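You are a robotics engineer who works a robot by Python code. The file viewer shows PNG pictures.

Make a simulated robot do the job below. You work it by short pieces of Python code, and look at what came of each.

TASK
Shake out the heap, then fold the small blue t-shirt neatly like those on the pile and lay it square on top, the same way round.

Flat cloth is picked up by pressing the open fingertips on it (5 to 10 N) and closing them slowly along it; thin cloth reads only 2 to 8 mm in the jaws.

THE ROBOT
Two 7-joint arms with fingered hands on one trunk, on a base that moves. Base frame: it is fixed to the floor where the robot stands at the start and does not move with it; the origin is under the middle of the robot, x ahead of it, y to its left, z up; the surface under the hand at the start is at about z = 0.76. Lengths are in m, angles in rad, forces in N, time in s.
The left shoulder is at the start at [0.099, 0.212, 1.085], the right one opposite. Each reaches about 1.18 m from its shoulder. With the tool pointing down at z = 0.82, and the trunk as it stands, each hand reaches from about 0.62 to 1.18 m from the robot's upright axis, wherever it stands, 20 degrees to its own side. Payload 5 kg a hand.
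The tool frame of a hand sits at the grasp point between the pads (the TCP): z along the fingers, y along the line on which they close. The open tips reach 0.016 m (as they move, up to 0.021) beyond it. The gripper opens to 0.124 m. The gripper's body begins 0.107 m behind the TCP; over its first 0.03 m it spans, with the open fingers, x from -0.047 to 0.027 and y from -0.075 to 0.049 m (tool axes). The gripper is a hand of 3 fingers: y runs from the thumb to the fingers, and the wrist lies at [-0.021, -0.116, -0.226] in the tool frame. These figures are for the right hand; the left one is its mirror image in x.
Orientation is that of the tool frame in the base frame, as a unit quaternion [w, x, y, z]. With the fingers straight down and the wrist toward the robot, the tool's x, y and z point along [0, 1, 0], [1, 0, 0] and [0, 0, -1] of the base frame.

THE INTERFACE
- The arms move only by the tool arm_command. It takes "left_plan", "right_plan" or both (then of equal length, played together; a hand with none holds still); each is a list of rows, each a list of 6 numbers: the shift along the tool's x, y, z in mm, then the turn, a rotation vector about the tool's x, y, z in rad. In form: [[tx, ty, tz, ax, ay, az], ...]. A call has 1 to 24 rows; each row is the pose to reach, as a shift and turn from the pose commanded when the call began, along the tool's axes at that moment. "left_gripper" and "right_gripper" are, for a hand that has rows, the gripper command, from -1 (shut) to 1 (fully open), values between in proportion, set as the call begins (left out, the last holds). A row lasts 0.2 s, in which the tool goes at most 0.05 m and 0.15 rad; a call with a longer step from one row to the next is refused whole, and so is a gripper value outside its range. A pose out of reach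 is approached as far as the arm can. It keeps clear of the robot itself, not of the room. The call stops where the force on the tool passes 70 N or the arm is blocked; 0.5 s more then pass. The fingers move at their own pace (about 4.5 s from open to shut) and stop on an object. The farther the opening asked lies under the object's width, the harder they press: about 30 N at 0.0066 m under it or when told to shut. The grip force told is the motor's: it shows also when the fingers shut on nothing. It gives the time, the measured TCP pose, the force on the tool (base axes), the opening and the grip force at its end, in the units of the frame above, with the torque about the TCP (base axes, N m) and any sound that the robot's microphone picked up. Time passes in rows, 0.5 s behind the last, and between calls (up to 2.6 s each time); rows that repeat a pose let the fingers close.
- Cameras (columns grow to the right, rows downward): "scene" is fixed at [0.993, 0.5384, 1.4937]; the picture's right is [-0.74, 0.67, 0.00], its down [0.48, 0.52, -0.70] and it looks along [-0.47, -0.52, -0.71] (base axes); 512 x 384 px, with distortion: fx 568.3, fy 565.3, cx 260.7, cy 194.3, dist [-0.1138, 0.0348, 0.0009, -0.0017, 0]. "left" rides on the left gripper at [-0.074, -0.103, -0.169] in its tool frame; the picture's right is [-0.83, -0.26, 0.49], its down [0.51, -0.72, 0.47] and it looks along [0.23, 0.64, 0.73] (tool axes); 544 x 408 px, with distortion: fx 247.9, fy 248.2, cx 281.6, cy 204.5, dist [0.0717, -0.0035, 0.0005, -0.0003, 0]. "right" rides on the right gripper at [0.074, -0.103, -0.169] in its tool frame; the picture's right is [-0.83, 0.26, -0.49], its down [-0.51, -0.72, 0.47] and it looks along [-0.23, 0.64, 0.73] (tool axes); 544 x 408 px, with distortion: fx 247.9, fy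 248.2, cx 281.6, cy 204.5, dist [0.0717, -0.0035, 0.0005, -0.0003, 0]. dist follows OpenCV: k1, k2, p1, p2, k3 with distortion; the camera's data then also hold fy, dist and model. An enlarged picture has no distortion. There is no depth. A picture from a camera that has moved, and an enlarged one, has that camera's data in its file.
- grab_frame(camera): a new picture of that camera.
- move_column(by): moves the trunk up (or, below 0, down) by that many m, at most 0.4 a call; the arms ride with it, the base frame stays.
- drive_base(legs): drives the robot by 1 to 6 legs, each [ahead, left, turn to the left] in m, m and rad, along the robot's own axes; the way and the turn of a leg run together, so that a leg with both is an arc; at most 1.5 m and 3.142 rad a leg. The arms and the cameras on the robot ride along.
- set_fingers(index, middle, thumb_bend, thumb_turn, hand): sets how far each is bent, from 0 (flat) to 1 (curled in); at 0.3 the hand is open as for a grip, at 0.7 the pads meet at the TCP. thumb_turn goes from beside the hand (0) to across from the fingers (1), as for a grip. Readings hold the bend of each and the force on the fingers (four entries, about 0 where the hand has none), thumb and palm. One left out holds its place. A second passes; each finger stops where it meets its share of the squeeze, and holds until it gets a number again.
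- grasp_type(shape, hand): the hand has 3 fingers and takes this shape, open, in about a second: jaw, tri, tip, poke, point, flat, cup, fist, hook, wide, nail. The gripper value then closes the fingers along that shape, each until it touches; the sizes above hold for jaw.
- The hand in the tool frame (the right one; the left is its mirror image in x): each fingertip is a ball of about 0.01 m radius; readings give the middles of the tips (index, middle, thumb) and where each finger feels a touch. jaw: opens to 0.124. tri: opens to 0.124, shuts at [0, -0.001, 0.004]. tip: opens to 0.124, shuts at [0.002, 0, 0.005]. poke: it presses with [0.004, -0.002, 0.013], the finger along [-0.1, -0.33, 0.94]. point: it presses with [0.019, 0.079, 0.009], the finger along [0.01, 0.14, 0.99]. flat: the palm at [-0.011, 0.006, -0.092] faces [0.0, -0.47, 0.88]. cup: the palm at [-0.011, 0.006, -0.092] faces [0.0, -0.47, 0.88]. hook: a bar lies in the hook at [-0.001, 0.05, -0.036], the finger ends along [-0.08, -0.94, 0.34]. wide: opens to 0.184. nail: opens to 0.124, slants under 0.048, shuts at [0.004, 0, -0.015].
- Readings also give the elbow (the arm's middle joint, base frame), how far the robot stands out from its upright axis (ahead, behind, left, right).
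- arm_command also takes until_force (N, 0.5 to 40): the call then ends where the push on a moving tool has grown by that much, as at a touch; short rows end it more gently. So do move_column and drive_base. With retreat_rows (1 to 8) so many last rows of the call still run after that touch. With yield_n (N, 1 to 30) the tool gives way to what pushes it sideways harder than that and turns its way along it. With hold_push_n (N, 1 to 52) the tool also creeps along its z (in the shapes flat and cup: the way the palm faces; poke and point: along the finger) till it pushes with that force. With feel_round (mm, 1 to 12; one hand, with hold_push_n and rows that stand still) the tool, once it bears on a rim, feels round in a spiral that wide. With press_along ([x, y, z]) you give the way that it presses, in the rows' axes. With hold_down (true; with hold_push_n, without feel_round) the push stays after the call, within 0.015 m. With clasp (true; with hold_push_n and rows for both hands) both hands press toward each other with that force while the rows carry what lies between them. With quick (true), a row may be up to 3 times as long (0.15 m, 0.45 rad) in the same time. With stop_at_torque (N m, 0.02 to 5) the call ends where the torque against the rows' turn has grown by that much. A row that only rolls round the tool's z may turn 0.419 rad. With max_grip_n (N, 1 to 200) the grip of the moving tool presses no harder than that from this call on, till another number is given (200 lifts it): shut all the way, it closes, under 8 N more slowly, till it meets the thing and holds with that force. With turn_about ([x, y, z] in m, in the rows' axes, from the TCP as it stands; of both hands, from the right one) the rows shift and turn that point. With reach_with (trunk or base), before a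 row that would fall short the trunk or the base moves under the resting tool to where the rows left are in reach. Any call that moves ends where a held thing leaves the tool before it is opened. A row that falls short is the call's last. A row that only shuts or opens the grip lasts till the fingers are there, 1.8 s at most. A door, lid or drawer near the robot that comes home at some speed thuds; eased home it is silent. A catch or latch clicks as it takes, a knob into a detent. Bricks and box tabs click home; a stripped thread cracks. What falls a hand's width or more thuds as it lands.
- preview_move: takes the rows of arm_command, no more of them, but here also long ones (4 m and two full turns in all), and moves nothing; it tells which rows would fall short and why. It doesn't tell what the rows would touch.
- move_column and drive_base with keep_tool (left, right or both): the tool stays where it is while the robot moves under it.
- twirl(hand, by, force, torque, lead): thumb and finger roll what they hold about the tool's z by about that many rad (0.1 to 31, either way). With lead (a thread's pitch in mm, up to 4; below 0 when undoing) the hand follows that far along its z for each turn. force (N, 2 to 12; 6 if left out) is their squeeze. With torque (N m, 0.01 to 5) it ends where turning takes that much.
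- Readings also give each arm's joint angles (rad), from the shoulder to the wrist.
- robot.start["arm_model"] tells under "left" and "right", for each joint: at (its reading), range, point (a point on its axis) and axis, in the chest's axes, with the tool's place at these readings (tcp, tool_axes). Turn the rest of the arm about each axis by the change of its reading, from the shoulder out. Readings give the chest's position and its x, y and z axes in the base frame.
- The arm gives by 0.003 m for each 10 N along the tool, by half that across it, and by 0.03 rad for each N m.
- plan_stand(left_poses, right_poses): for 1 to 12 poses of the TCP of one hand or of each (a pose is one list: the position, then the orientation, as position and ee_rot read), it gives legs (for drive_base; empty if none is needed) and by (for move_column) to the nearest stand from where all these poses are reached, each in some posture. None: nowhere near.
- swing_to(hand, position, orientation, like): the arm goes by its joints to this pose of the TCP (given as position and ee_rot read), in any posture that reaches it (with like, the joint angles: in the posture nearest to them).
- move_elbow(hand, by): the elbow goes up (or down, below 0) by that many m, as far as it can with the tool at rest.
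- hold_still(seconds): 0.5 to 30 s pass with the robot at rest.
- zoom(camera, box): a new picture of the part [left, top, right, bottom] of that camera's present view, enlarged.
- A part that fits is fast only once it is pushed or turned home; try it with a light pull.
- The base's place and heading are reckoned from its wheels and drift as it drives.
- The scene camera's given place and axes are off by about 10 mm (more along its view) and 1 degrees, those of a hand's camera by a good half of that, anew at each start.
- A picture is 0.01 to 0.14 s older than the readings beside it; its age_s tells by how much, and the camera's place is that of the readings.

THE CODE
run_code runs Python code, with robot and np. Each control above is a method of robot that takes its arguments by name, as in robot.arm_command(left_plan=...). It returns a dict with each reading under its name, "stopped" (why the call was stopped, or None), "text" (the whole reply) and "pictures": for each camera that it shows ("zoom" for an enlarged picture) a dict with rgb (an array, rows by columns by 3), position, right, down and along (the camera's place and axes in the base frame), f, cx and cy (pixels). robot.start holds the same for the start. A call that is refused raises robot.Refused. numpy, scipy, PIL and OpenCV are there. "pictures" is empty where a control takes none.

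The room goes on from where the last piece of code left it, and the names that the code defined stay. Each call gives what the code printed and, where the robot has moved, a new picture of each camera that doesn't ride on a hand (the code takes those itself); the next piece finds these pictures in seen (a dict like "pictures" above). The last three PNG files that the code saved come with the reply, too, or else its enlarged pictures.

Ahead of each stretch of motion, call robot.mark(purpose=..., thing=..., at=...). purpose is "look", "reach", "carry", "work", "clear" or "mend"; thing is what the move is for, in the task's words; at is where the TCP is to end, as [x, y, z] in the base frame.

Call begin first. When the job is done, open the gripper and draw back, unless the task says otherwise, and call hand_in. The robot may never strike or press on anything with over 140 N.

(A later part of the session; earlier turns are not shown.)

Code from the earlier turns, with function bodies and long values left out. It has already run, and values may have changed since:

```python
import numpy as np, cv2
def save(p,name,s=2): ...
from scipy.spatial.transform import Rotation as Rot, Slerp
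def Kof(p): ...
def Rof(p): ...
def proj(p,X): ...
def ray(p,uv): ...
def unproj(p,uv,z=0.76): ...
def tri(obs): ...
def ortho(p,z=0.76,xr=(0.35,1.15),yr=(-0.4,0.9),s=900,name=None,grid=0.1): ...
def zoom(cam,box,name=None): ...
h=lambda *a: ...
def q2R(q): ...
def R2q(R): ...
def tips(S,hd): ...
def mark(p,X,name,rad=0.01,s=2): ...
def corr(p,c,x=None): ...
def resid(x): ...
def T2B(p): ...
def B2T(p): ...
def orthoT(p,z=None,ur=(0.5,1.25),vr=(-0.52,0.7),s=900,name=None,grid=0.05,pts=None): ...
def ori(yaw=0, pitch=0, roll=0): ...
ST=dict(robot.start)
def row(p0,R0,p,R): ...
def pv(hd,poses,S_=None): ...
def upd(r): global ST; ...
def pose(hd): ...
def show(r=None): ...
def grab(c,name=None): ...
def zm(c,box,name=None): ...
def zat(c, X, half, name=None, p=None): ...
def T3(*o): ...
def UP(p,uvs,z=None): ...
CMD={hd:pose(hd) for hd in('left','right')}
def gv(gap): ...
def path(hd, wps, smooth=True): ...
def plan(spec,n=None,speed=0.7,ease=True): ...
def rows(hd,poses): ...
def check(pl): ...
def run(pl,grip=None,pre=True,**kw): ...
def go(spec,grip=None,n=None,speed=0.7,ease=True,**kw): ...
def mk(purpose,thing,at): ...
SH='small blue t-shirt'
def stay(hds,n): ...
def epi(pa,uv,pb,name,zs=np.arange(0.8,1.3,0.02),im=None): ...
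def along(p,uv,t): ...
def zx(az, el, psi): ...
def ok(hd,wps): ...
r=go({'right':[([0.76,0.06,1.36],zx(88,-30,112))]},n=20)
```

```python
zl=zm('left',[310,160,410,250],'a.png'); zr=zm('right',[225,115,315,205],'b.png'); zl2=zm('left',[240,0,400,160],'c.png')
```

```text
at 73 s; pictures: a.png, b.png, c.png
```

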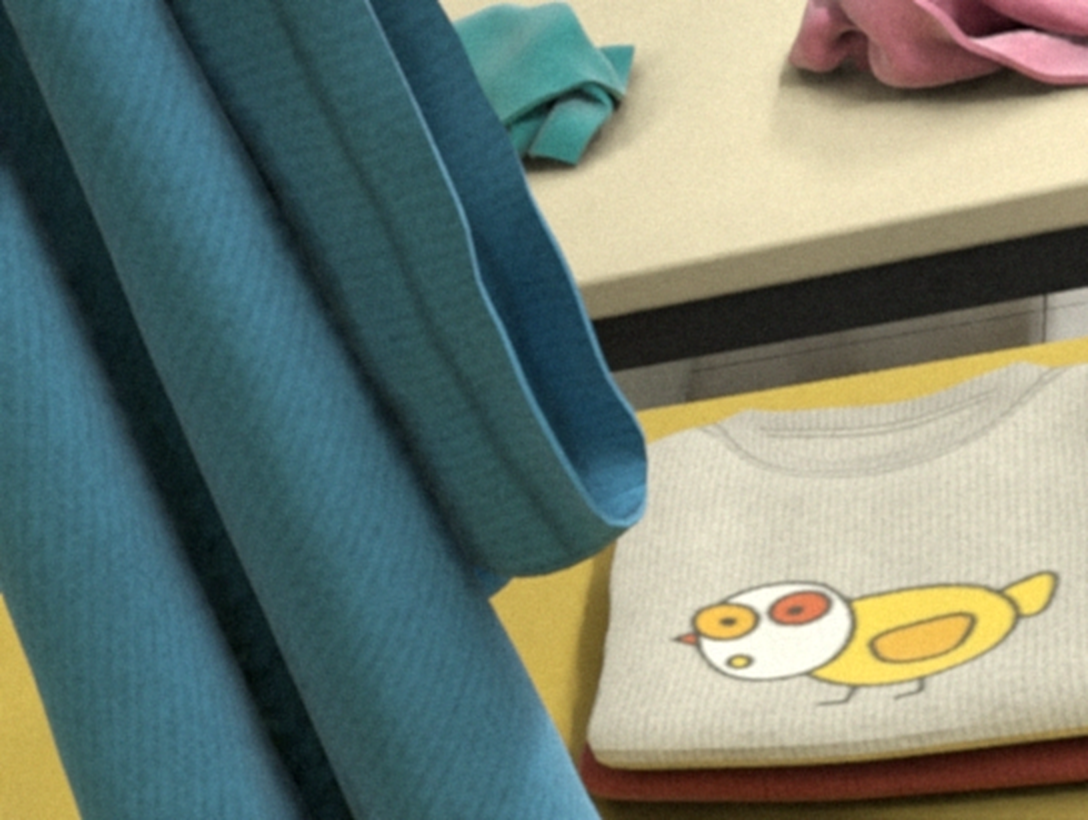

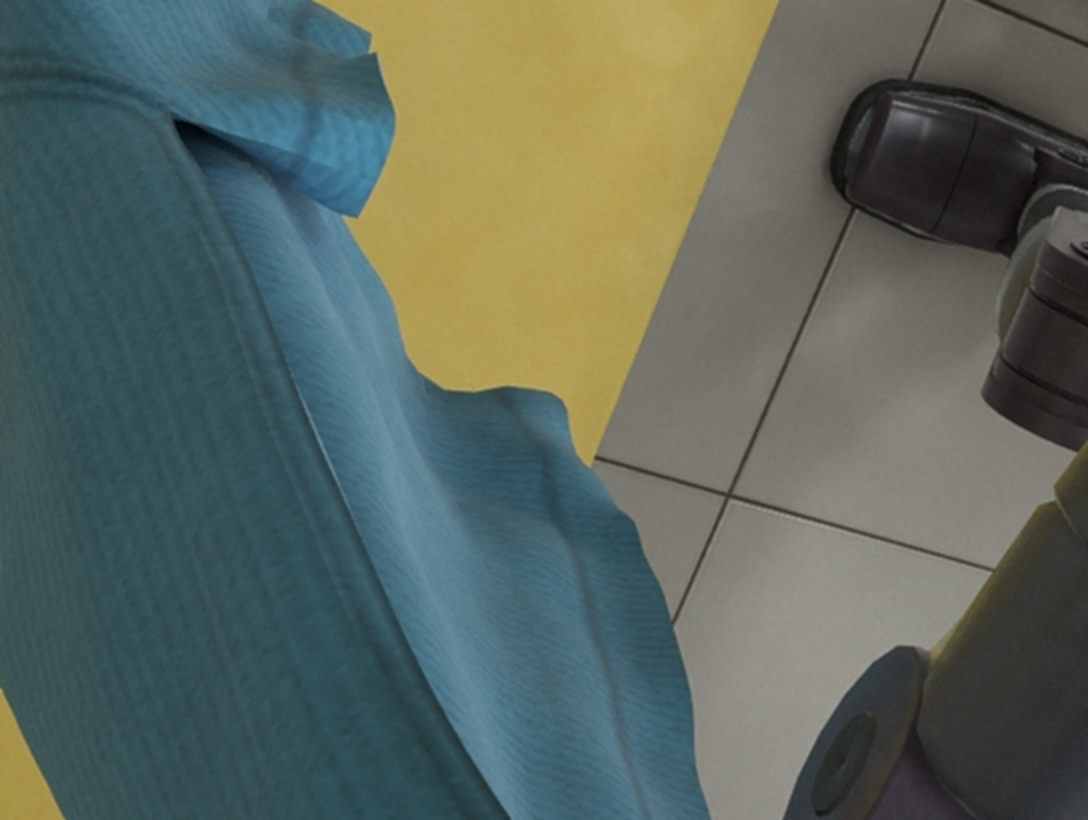

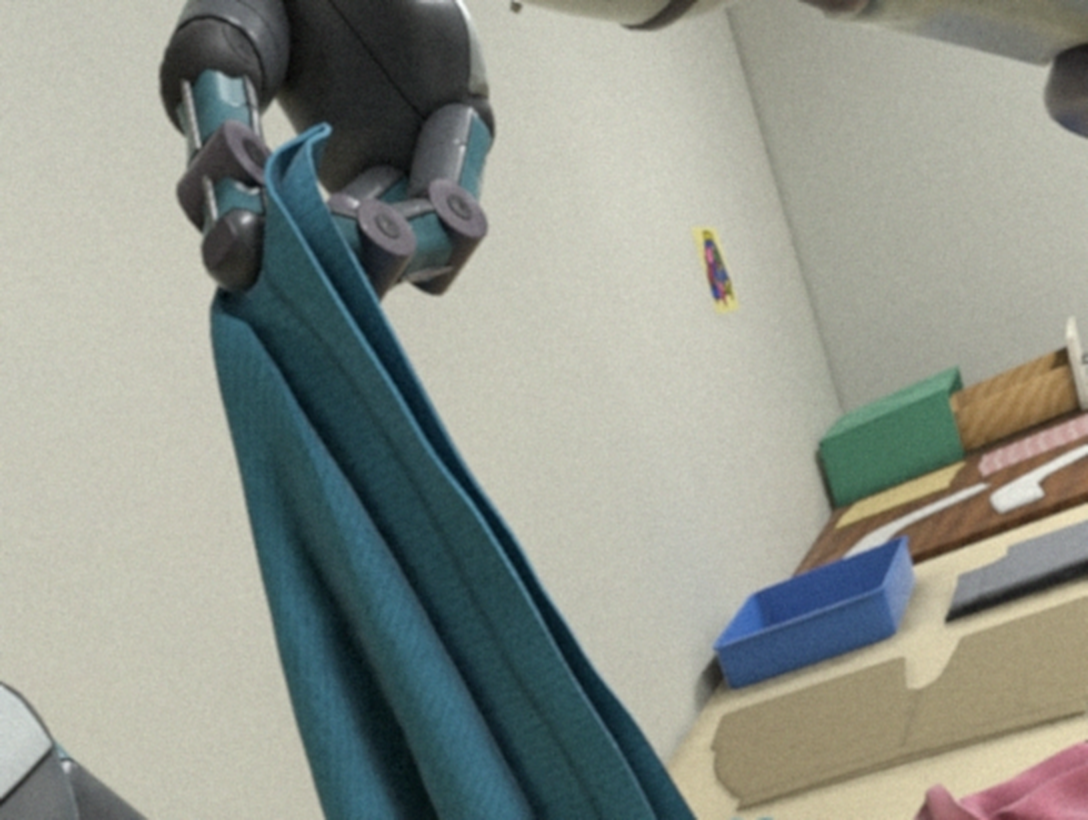

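```python
for a,b in [((645,500),(562,398)),((625,528),(562,398)),((640,420),(635,525)),((640,420),(575,450)),((565,560),(500,388)),((510,578),(445,392)),((520,160),(690,700))]:
    print(a,b,*T3((zl,a),(zr,b)))
print(B2T(zl['position']),B2T(zr['position']))
```

```text
(645, 500) (562, 398) [0.688  0.0723 1.0656] [0.0029 0.0029]
(625, 528) (562, 398) [0.6898 0.0742 1.0628] [0.006 0.006]
(640, 420) (635, 525) [0.6767 0.0869 1.0926] [0.0054 0.0054]
(640, 420) (575, 450) [0.6857 0.0758 1.0838] [0.0002 0.0002]
(565, 560) (500, 388) [0.7022 0.077  1.0592] [0.0061 0.0061]
(510, 578) (445, 392) [0.7129 0.081  1.0591] [0.0057 0.0057]
(520, 160) (690, 700) [0.6792 0.0969 1.1515] [0.004 0.004]
[0.5672 0.4629 1.2945] [ 0.8624 -0.0491  1.5011]
at 73 s; pictures: none, as the robot has not moved
```

```python
print(ST['left_joint angles'])
G=np.array([0.712,0.079,1.088])
for name,Rg,fin in [('b',zx(5,10,0),[zx(-40,-20,60),zx(-40,-20,70),zx(-45,-55,70)]),
                    ('b2',zx(0,0,0),[zx(-30,-20,30),zx(-30,-20,40),zx(-30,-55,40)]),
                    ('a',zx(0,-10,180),[ori(-10,20,-30),ori(-10,35,-30),ori(-10,10,-30)]),
                    ('a2',zx(-15,-25,180),[ori(-10,20,-30),ori(-10,35,-30),ori(-10,10,-30)])]:
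    w=[(G-0.09*Rg[:,2],Rg),(G,Rg)]
    print(name,Rg.T.round(2).tolist(),ok('left',w))
    w+=[([0.75,0.33,1.3],fin[0]),([1.0,0.33,1.2],fin[1]),([0.64,0.3,0.785],fin[2])]
    print('  ',check(plan({'left':w},n=24,ease=False))[:250])
```

```text
[-0.656, 1.836, 1.742, 1.751, 2.491, -1.056, -0.579]
b [[-0.17, -0.02, 0.98], [0.09, -1.0, 0.0], [0.98, 0.09, 0.17]] left hand would fall short: row 8, 9, 10, 11, 12, 13, 14, 15, 16 (row 8: joint 4 at its end (1 is at the shoulder); short by 0.014 m and 0.105 rad; another posture of the arm reaches the last pose; wi
   left hand would fall short: row 4, 5, 6, 7, 8, 9 (row 4: joint 4 at its end (1 is at the shoulder); short by 0.004 m and 0.017 rad; another posture of the arm reaches the last pose; with reach_with the robot looks for a place from which the rows are 
b2 [[0.0, 0.0, 1.0], [0.0, -1.0, 0.0], [1.0, 0.0, 0.0]] left hand would fall short: row 9, 10, 11, 12, 13, 14, 15, 16 (row 9: joint 4 at its end (1 is at the shoulder); short by 0.008 m and 0.07 rad; another posture of the arm reaches the last pose; with r
   left hand would fall short: row 5, 6, 7, 8, 9 (row 5: joint 4 at its end (1 is at the shoulder); short by 0.01 m and 0.07 rad; another posture of the arm reaches the last pose; with reach_with the robot looks for a place from which the rows are in re
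a [[-0.17, -0.0, -0.98], [-0.0, 1.0, -0.0], [0.98, 0.0, -0.17]] left hand would fall short: row 6, 7, 8, 9, 10, 11, 12, 13, 14, 15, 16 (row 6: joint 4 at its end (1 is at the shoulder); short by 0.008 m and 0.052 rad; another posture of the arm reaches the last po
   left hand would fall short: row 4, 5, 6, 7, 8, 9, 10, 11, 12 (row 4: joint 4 at its end (1 is at the shoulder); short by 0.026 m and 0.192 rad; another posture of the arm reaches the last pose; with reach_with the robot looks for a place from which t
a2 [[-0.41, 0.11, -0.91], [0.26, 0.97, -0.0], [0.88, -0.23, -0.42]] left hand would fall short: row 8, 9, 10, 11, 12, 13, 14, 15, 16 (row 8: joint 4 at its end (1 is at the shoulder); short by 0.013 m and 0.105 rad; another posture of the arm reaches the last pose; wi
   left hand would fall short: row 5, 6, 7, 8, 9, 10, 11 (row 5: joint 4 at its end (1 is at the shoulder); short by 0.023 m and 0.209 rad; another posture of the arm reaches the last pose; with reach_with the robot looks for a place from which the rows
at 73 s; pictures: scene
```

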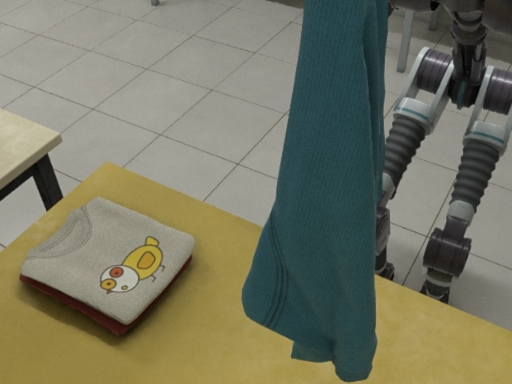

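```python
for P,R in (([0.86,0.06,1.34],zx(88,-30,112)),([0.88,0.08,1.33],zx(80,-25,112)),([0.90,0.06,1.33],zx(75,-20,115)),([0.90,0.0,1.33],zx(70,-20,115))):
    print(P,ok('right',[(P,R)]))
G=np.array([0.82,0.079,1.06])
for name,Rg,fin in [('b',zx(5,10,0),[zx(-40,-20,60),zx(-40,-20,70),zx(-45,-55,70)]),
                    ('b2',zx(0,0,0),[zx(-30,-20,30),zx(-30,-20,40),zx(-30,-55,40)]),
                    ('a',zx(0,-10,180),[ori(-10,20,-30),ori(-10,35,-30),ori(-10,10,-30)]),
                    ('a2',zx(-15,-25,180),[ori(-10,20,-30),ori(-10,35,-30),ori(-10,10,-30)])]:
    w=[(G-0.07*Rg[:,2],Rg),(G,Rg)]
    print(name,ok('left',w))
    w+=[([0.85,0.33,1.3],fin[0]),([1.0,0.33,1.2],fin[1]),([0.66,0.3,0.785],fin[2])]
    print('  ',check(plan({'left':w},n=24,ease=False))[:250])
```

```text
[0.86, 0.06, 1.34] ok
[0.88, 0.08, 1.33] ok
[0.9, 0.06, 1.33] ok
[0.9, 0.0, 1.33] ok
b ok
   every row is in reach
left fingertips at the last pose, as now bent (base frame): [[0.508, 0.491, 0.754], [0.503, 0.467, 0.759], [0.582, 0.478, 0.807]]
b2 ok
   every row is in reach
left fingertips at the last pose, as now bent (base frame): [[0.51, 0.459, 0.76], [0.521, 0.44, 0.771], [0.575, 0.51, 0.799]]
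a left hand would fall short: row 12, 13, 14, 15, 16 (row 12: joint 1, 6 at its end (1 is at the shoulder); short by 0.003 m and 0.035 rad; another posture of the arm reaches the last pose; with reach_w
   left hand would fall short: row 8, 9, 10, 11 (row 8: joint 1, 6 at its end (1 is at the shoulder); short by 0.02 m and 0.262 rad; another posture of the arm reaches the last pose; with reach_with the robot looks for a place from which the rows are in
a2 left hand would fall short: row 15, 16 (row 15: joint 2, 6, 7 at its end (1 is at the shoulder); short by 0.008 m and 0.035 rad; another posture of the arm reaches the last pose; with reach_with the r
   left hand would fall short: row 9 (row 9: joint 2, 6, 7 at its end (1 is at the shoulder); short by 0.008 m and 0.035 rad; another posture of the arm reaches the last pose; with reach_with the robot looks for a place from which the rows are in reach)
at 73 s; pictures: scene
```

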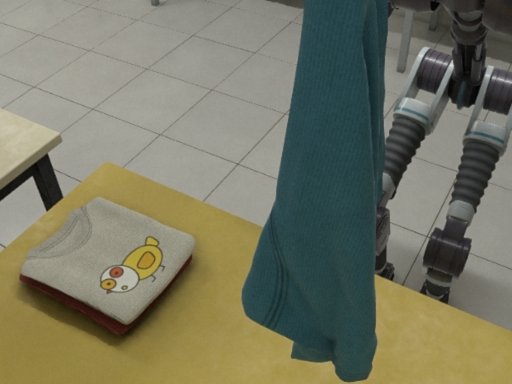

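```python
for P,R,nm in (([0.92,0.08,1.33],zx(60,-20,115),'60'),([0.95,0.08,1.33],zx(50,-20,115),'50'),([0.95,0.10,1.33],zx(40,-15,110),'40'),([0.95,0.10,1.33],zx(60,-10,125),'60/125')):
    print(nm,ok('right',[(P,R)]))
G=np.array([0.88,0.12,1.06])
for az,el in ((-15,-25),(-25,-25),(-35,-25),(-25,-10),(-35,-10),(-45,-15)):
    Rg=zx(az,el,180); print(az,el,ok('left',[(G-0.07*Rg[:,2],Rg),(G,Rg)])[:120])
```

```text
60 ok
50 ok
40 right hand would fall short: row 11, 12, 13, 14, 15, 16 (row 11: joint 1, 7 at its end (1 is at the shoulder); short by 0.01 m and 0.052 rad; another posture of the arm reaches the last pose; with rea
60/125 ok
-15 -25 ok
-25 -25 ok
-35 -25 ok
-25 -10 ok
-35 -10 ok
-45 -15 ok
at 73 s; pictures: scene
```

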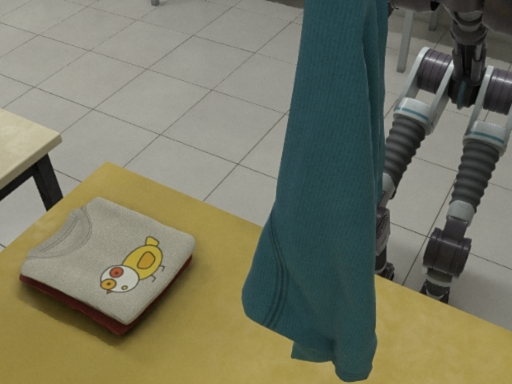

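```python
mk('reach',SH+' (second hem corner)',[0.89,0.13,1.065])
r=go({'right':[([0.94,0.08,1.34],zx(52,-20,115))],'left':[([0.765,0.20,1.10],zx(-28,-15,180))]},n=16); show(r)
pL=grab('left','a.png'); pr=grab('right','b.png')
```

```text
stopped: None | t 77.3
left [0.7644 0.2004 1.099 ] yaw 62 z [ 0.85 -0.46 -0.25] F [ 0.7 -0.5 -0.3] gap 0.0695 grip 0.0 [0.0, 0.0, 0.0, 0.0, 0.0, 0.0]
right [0.9399 0.0841 1.3404] yaw -137 z [ 0.58  0.74 -0.34] F [ 0.3  0.  -0.3] gap 0.0 grip 29.6 [0.0, 0.0, 0.0, 0.0, 0.0, 0.0]
at 78 s; pictures: scene, a.png, b.png
```

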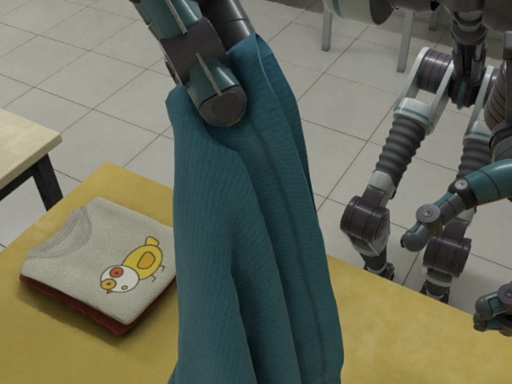

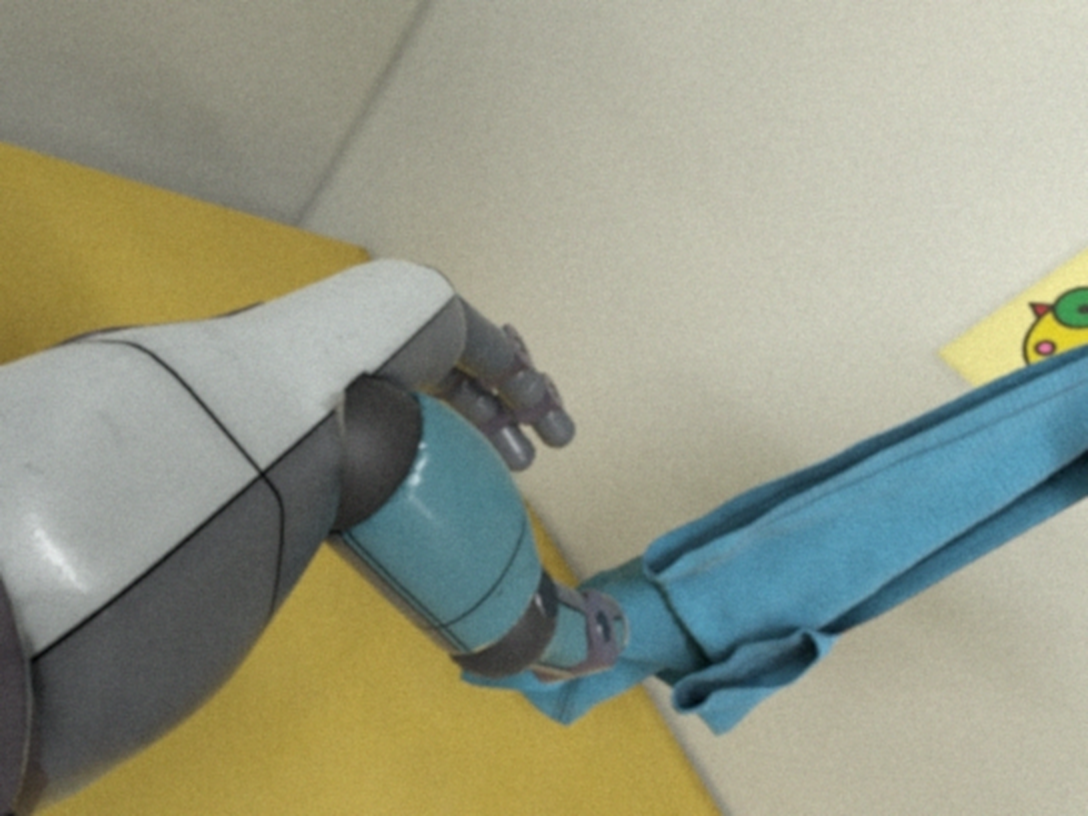

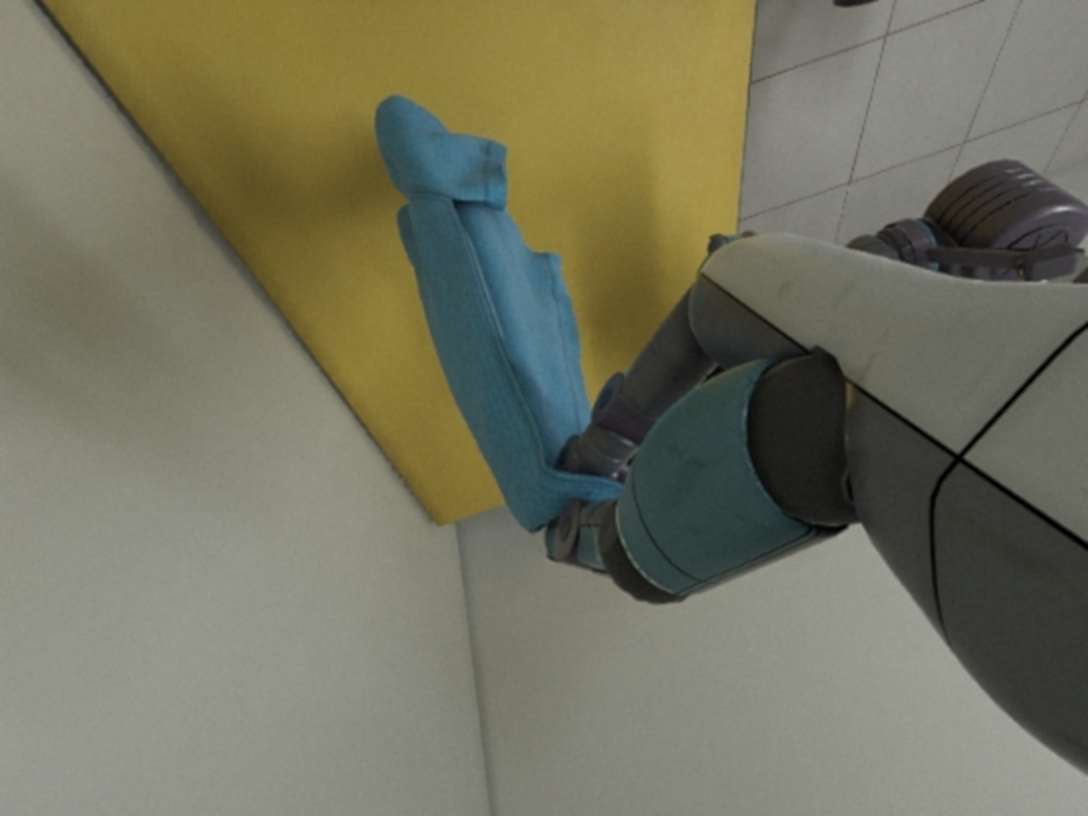

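```python
zl=zm('left',[295,240,405,340],'a.png'); zr=zm('right',[235,95,315,175],'b.png'); zl2=zm('left',[220,260,430,380],'c.png')
```

```text
at 81 s; pictures: a.png, b.png, c.png
```

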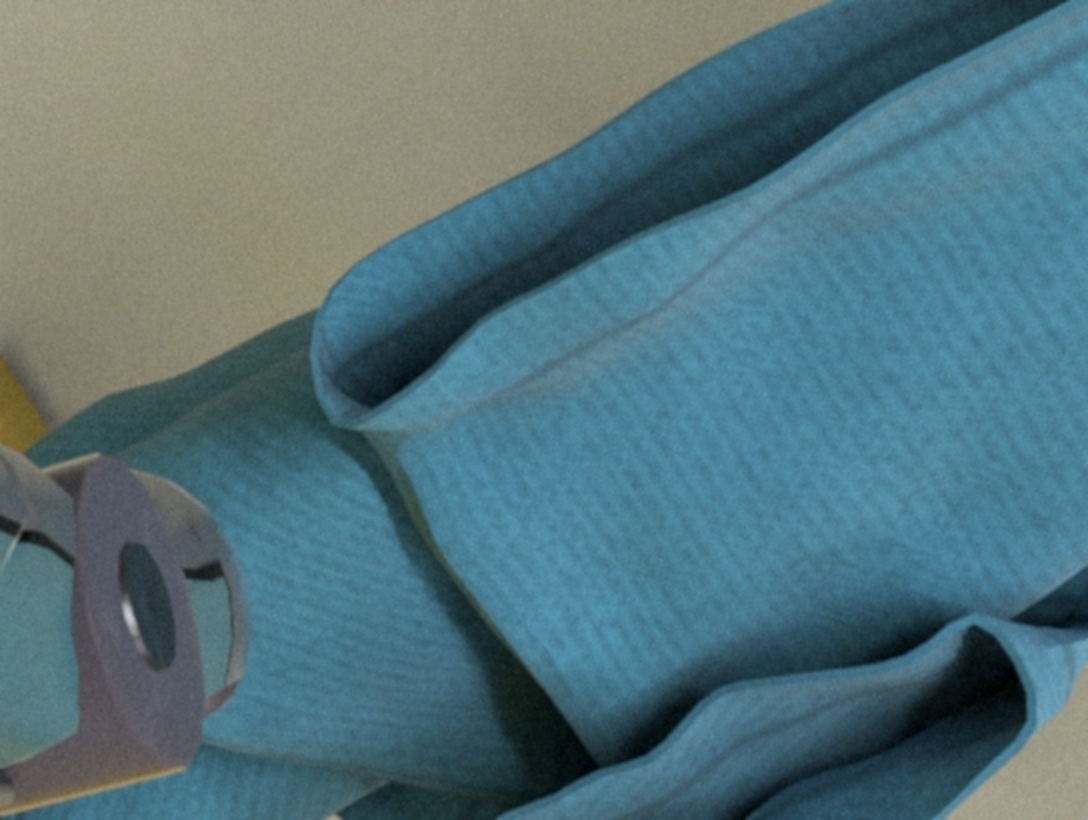

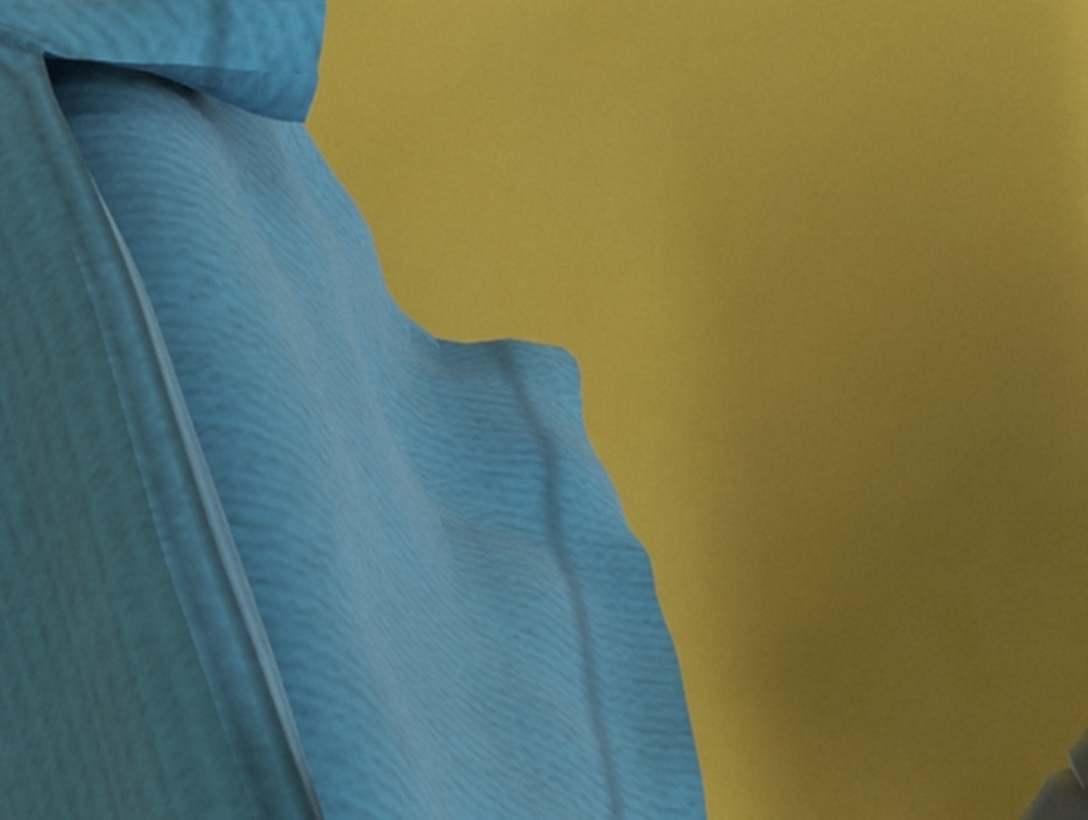

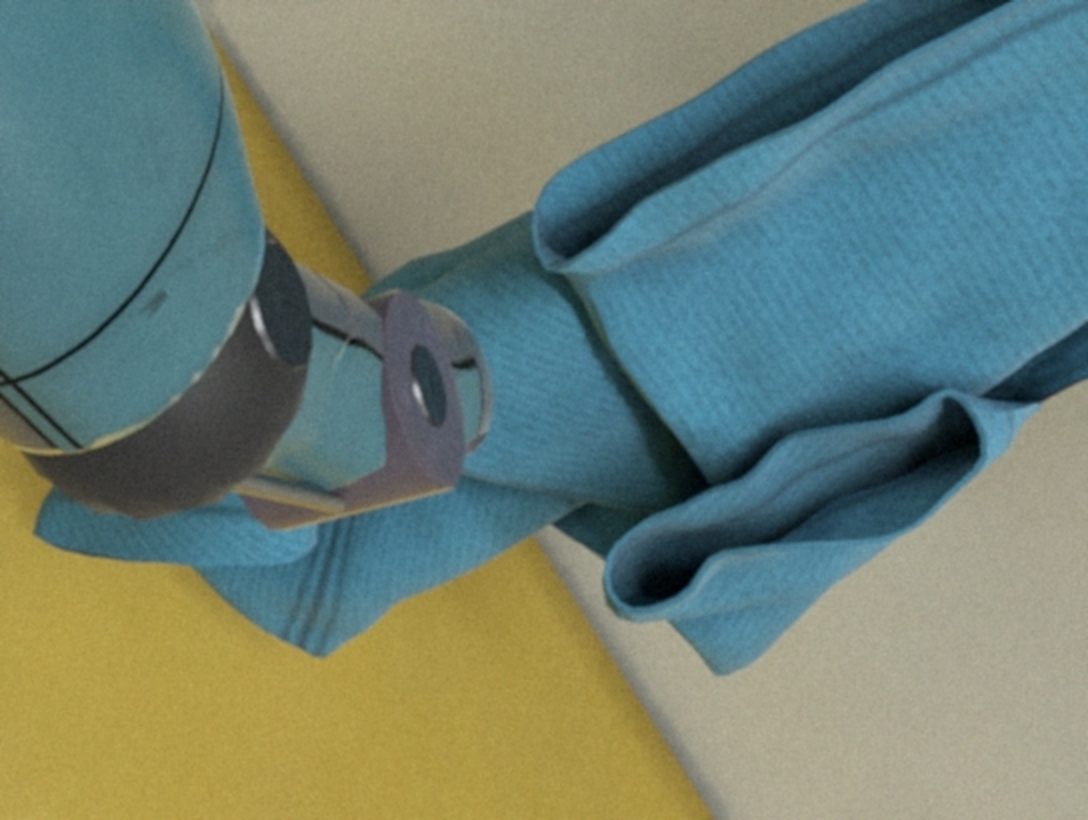

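```python
for a,b in [((350,428),(570,350)),((480,325),(582,420)),((400,445),(505,340)),((450,570),(440,338)),((750,190),(650,555)),((640,235),(650,555)),((975,620),(305,122)),((590,755),(375,250))]:
    print(a,b,*T3((zl,a),(zr,b)))
```

```text
(350, 428) (570, 350) [0.8837 0.1409 1.0489] [0.0048 0.0048]
(480, 325) (582, 420) [0.8883 0.1418 1.0735] [0.0062 0.0062]
(400, 445) (505, 340) [0.8943 0.1343 1.0493] [0.0041 0.0041]
(450, 570) (440, 338) [0.9017 0.1222 1.0458] [0.0052 0.0052]
(750, 190) (650, 555) [0.8891 0.1393 1.1194] [0.0047 0.0047]
(640, 235) (650, 555) [0.8863 0.145  1.1053] [0.0016 0.0016]
(975, 620) (305, 122) [0.9205 0.0675 1.0982] [0.0049 0.0049]
(590, 755) (375, 250) [0.9055 0.0952 1.0497] [0.0118 0.0118]
at 81 s; pictures: none, as the robot has not moved
```

```python
X,_=T3((zl,(350,428)),(zr,(570,350))); t=np.linalg.norm(X-B2T(zl['position'])); Xl=along(zl,(345,425),t); print(X,Xl)
Rg=zx(-38,-10,180); G=(Xl*0.7+X*0.3)+0.024*np.array([0.78,-0.62,0])+[0,0,0.022]; print(G)
r=go({'left':[(G-0.07*Rg[:,2],zx(-36,-11,180)),(G,Rg)]},n=9); show(r)
zl=zat('left',G,0.08,'a.png'); zr=zat('right',G,0.09); mark(zr,tips(ST,'left'),'b.png')
```

```text
[0.8837 0.1409 1.0489] [0.8852 0.1457 1.0506]
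[0.9035 0.1294 1.0721]
stopped: None | t 83.3
left [0.9037 0.1293 1.0715] yaw 53 z [ 0.78 -0.61 -0.17] F [ 0.5  0.3 -0.3] gap 0.0695 grip 0.0 [0.0, 0.0, 0.0, 0.0, 0.0, 0.1]
right [0.9398 0.0841 1.3402] yaw -137 z [ 0.58  0.74 -0.34] F [-0.1 -0.2 -0.4] gap 0.0 grip 29.0 [0.0, 0.1, 0.0, 0.0, 0.0, 0.1]
at 83 s; pictures: scene, a.png, b.png
```

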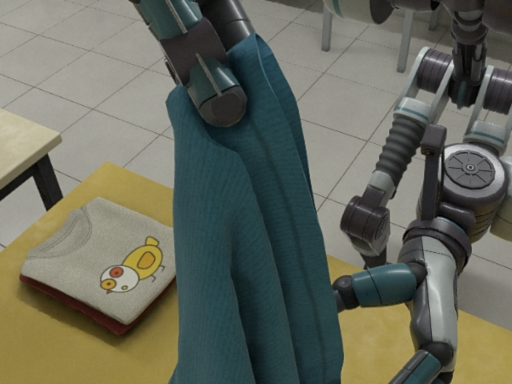

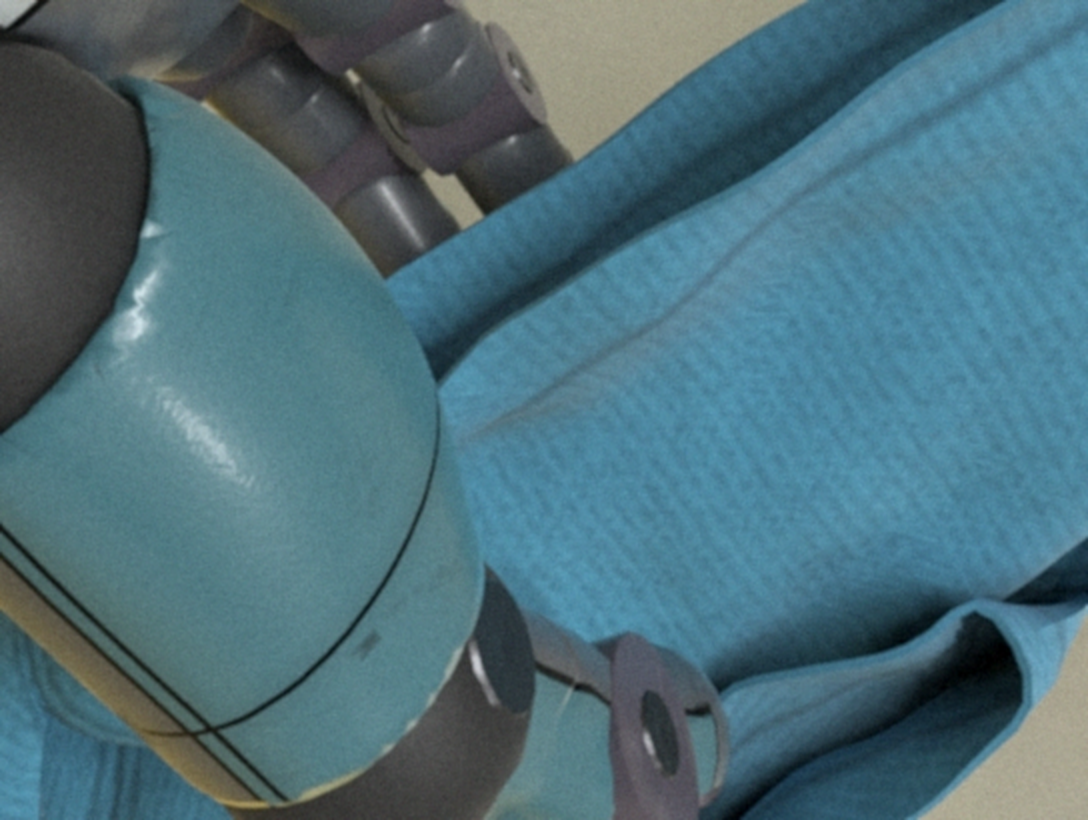

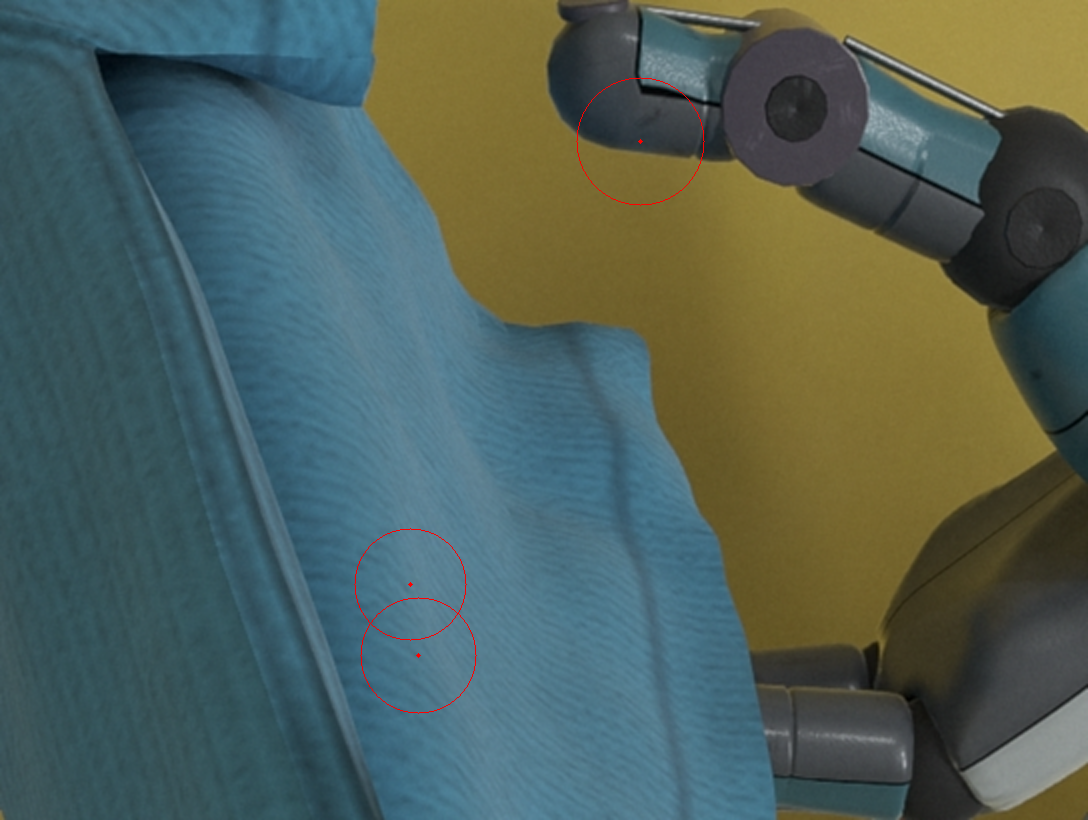

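```python
p0,R0=CMD['left']
pl={'left':[(p0+R0[:,2]*0.002*min(1,(i+1)/11),R0) for i in range(14)]}
r=run(pl,grip={'left':0},pre=False); show(r)
zl=zat('left',G,0.08,'a.png'); zr=zat('right',G,0.09,'b.png')
```

```text
stopped: None | t 89.1
left [0.9052 0.1291 1.0714] yaw 53 z [ 0.78 -0.61 -0.17] F [ 0.6 -0.2 -0.4] gap 0.0 grip 29.8 [0.1, 0.0, 0.2, 0.1, 0.1, 0.0]
right [0.9398 0.0839 1.3402] yaw -137 z [ 0.58  0.74 -0.34] F [ 0.2  0.  -0.4] gap 0.0 grip 30.2 [0.0, 0.0, 0.0, 0.0, 0.0, 0.0]
at 89 s; pictures: scene, a.png, b.png
```

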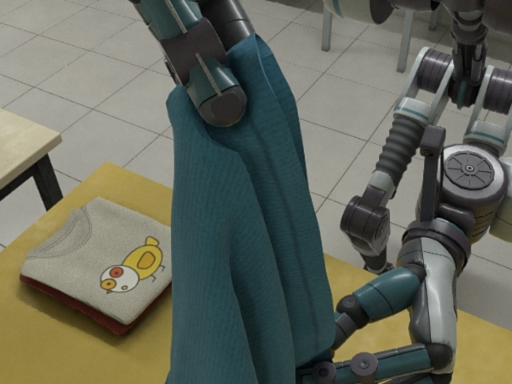

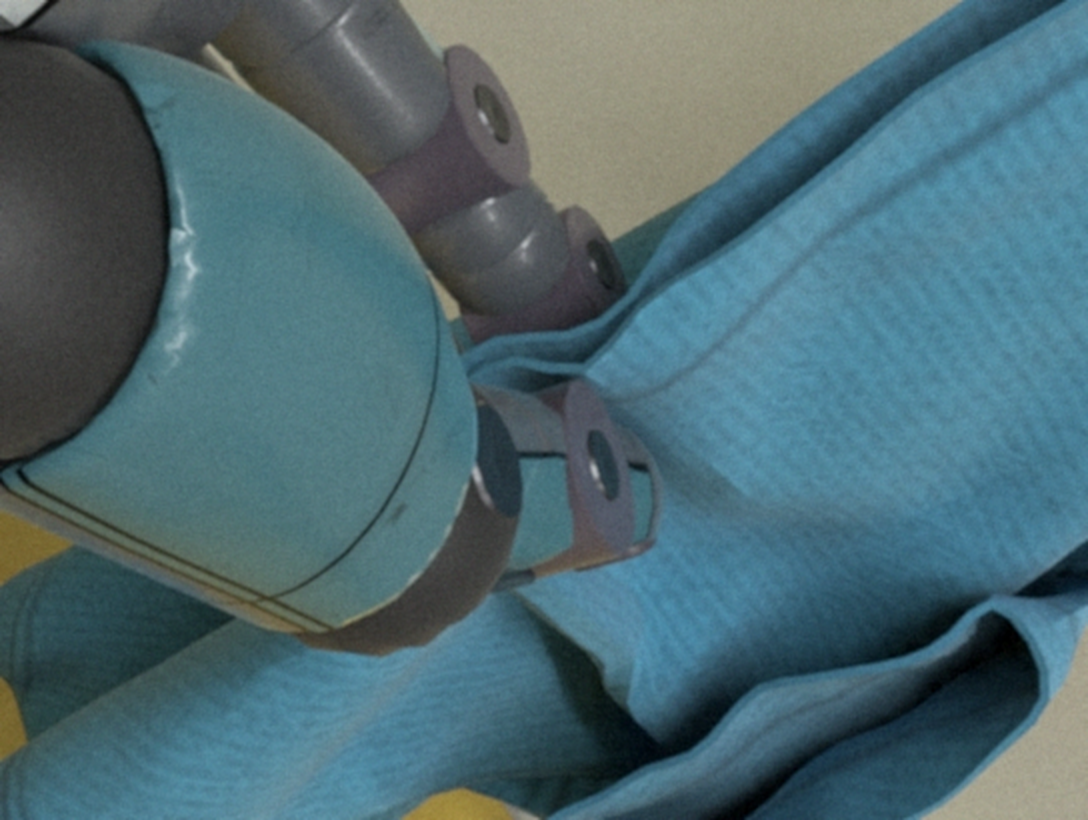

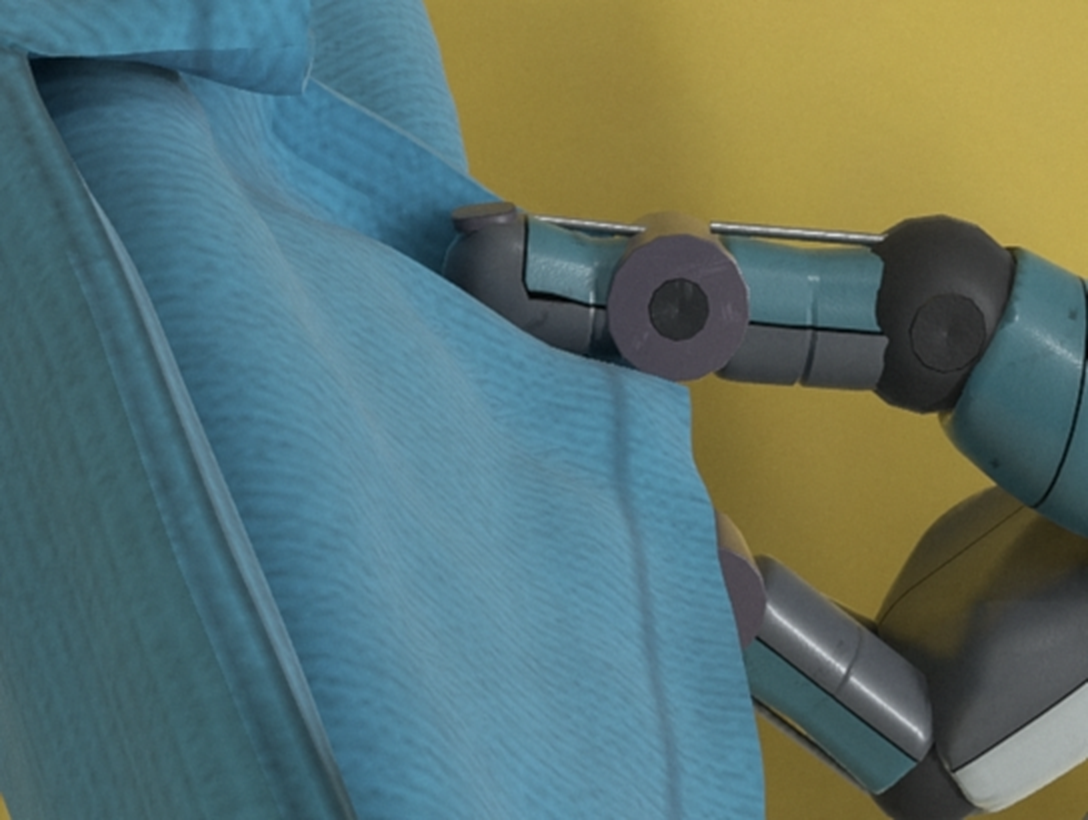

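```python
mk('work','shake out the heap',[0.85,0.265,1.30])
Rl=ori(-10,30,-20); Rr=zx(72,-25,108)
mid=lambda A,B,t=0.5: Slerp([0,1],Rot.from_matrix([A,B]))(t).as_matrix()
pl=plan({'left':[([0.88,0.215,1.15],mid(CMD['left'][1],Rl)),([0.85,0.265,1.30],Rl)],
         'right':[([0.90,0.035,1.32],mid(CMD['right'][1],Rr)),([0.85,0.0,1.30],Rr)]},n=16)
print([round(float(np.linalg.norm(a[0]-b[0])),3) for a,b in zip(pl['left'],pl['right'])])
r=run(pl); show(r)
pL=grab('left','a.png'); pr=grab('right','b.png'); ps=grab('scene','c.png')
```

```text
[0.273, 0.269, 0.264, 0.26, 0.256, 0.253, 0.25, 0.248, 0.247, 0.246, 0.246, 0.248, 0.251, 0.256, 0.262, 0.265]
stopped: None | t 92.9
left [0.8498 0.2648 1.2995] yaw -20 z [ 0.4  -0.42 -0.82] F [ 0.  -0.3 -0.5] gap 0.0 grip 29.4 [0.1, 0.0, 0.1, 0.0, 0.0, 0.0]
right [0.8503 0.0036 1.2999] yaw -116 z [ 0.28  0.86 -0.42] F [0.2 0.  0. ] gap 0.0 grip 29.9 [0.1, 0.0, 0.0, 0.1, 0.1, 0.0]
at 94 s; pictures: scene, a.png, b.png, c.png
```

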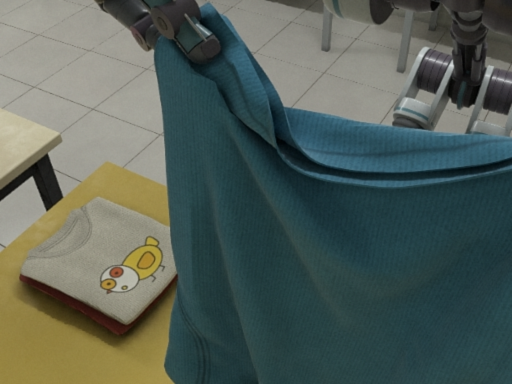

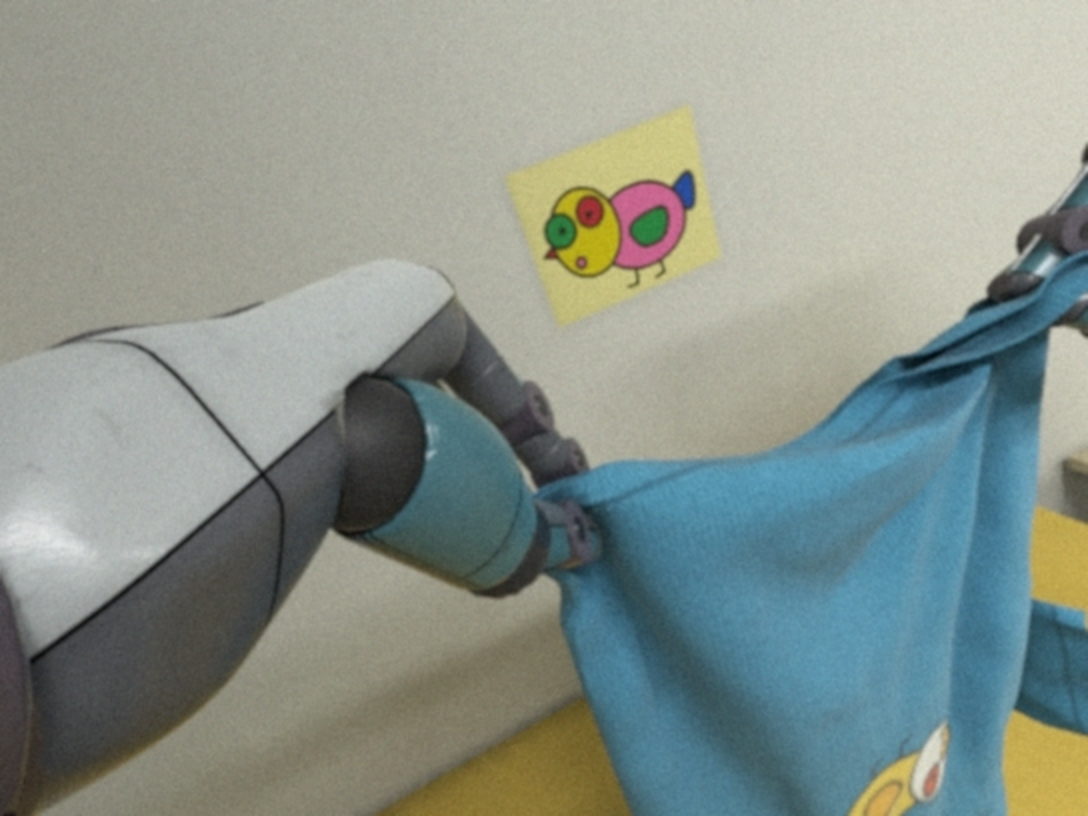

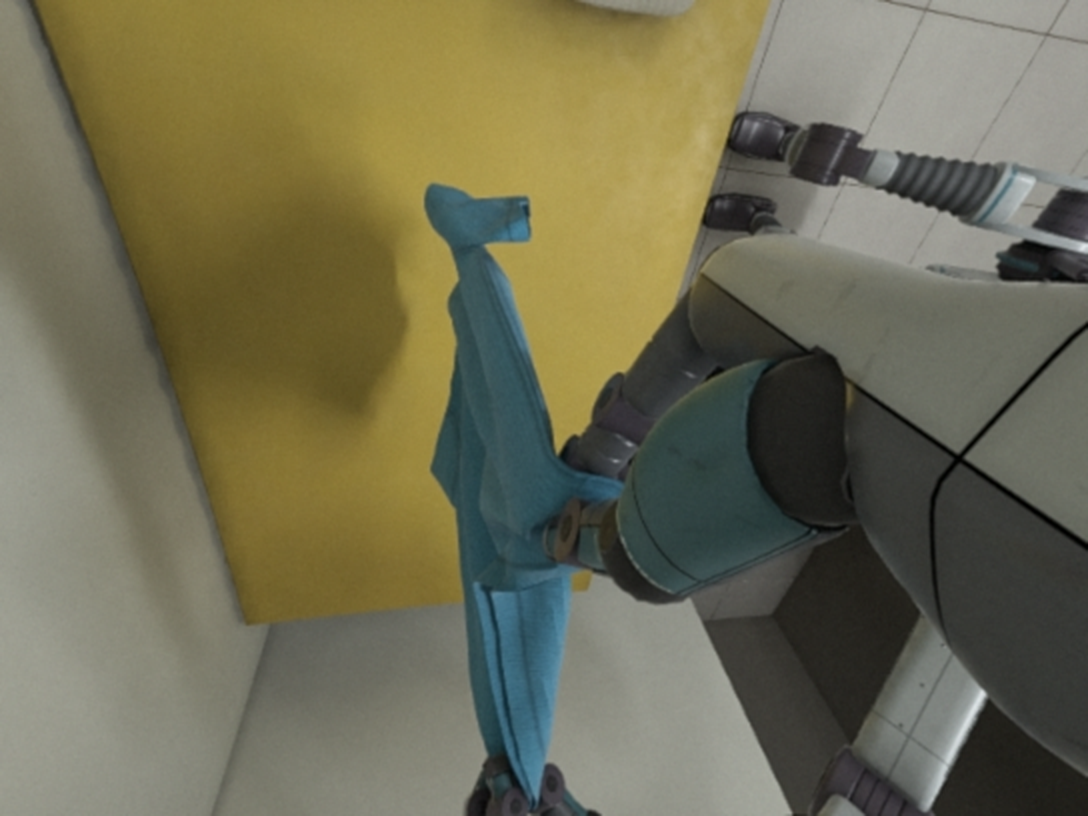

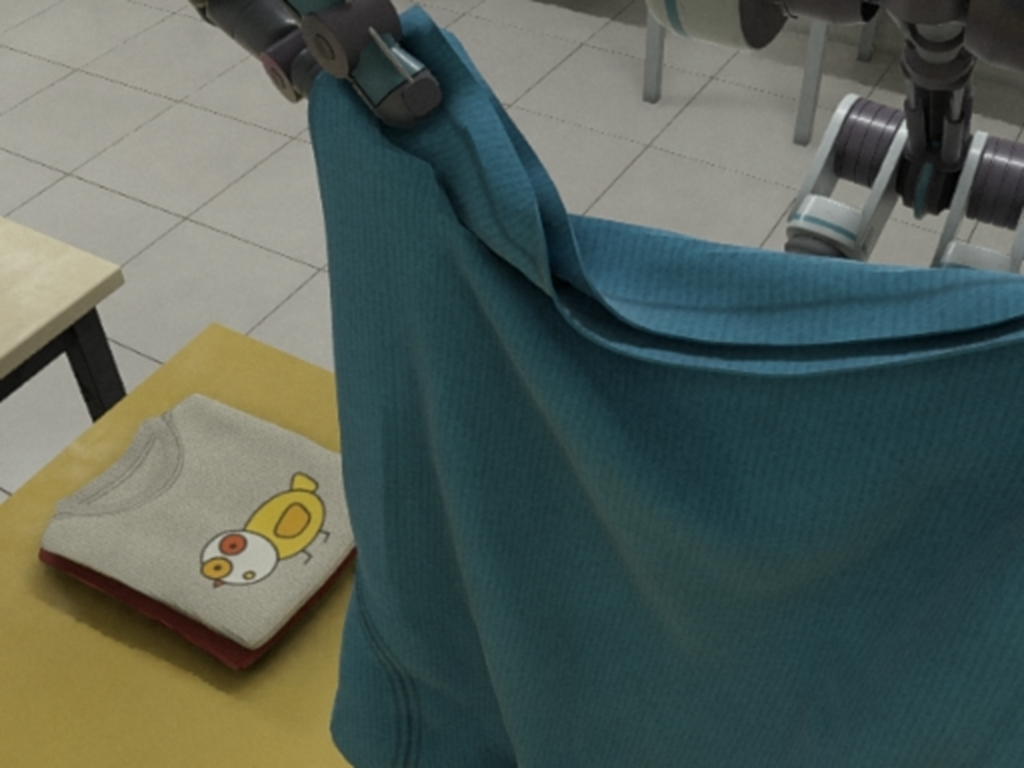

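```python
mk('work','shake out the heap',[0.85,0.274,1.30])
pl={'left':[],'right':[]}
base={'left':np.array([0.85,0.274,1.30]),'right':np.array([0.85,-0.009,1.30])}
seq=[(0,0),(-0.03,0.05),(-0.03,0.05)]+[(0.04,-0.04),(0.04,-0.04),(-0.03,0.05),(-0.03,0.05)]*2+[(0.04,-0.04),(0.04,-0.04),(0.01,-0.01),(0,0),(0,0)]
for hd in pl:
    for du,dz in seq: pl[hd].append((base[hd]+[du,0,dz],CMD[hd][1]))
r=run(pl,quick=True); show(r); print(r['text'][-300:])
pL=grab('left','a.png'); pr=grab('right','b.png'); ps=grab('scene','c.png')
```

```text
stopped: None | t 97.8
left [0.8491 0.2745 1.2996] yaw -20 z [ 0.4  -0.42 -0.81] F [ 0.3 -0.6 -0.3] gap 0.0 grip 30.2 [0.0, 0.0, 0.1, 0.0, 0.0, 0.1]
right [ 0.8494 -0.0059  1.3003] yaw -116 z [ 0.28  0.86 -0.42] F [-0.2  0.1 -0.2] gap 0.0 grip 30.4 [0.1, 0.1, 0.1, 0.0, 0.0, 0.0]
 about the tool's z of: [0.349, -2.618]
trunk travel left (down, up): [-0.273, 0.29]
robot x, y, heading: [0.0017, 0.0387, 0.289]
stands out: [0.92, 0.3, 0.69, 0.49]
chest position: [0.0779, 0.0638, 1.0959]
chest axes: [[0.7722, 0.2321, -0.5915], [-0.2879, 0.9577, -0.0001], [0.5664, 0.1703, 0.8063]]
at 99 s; pictures: scene, a.png, b.png, c.png
```

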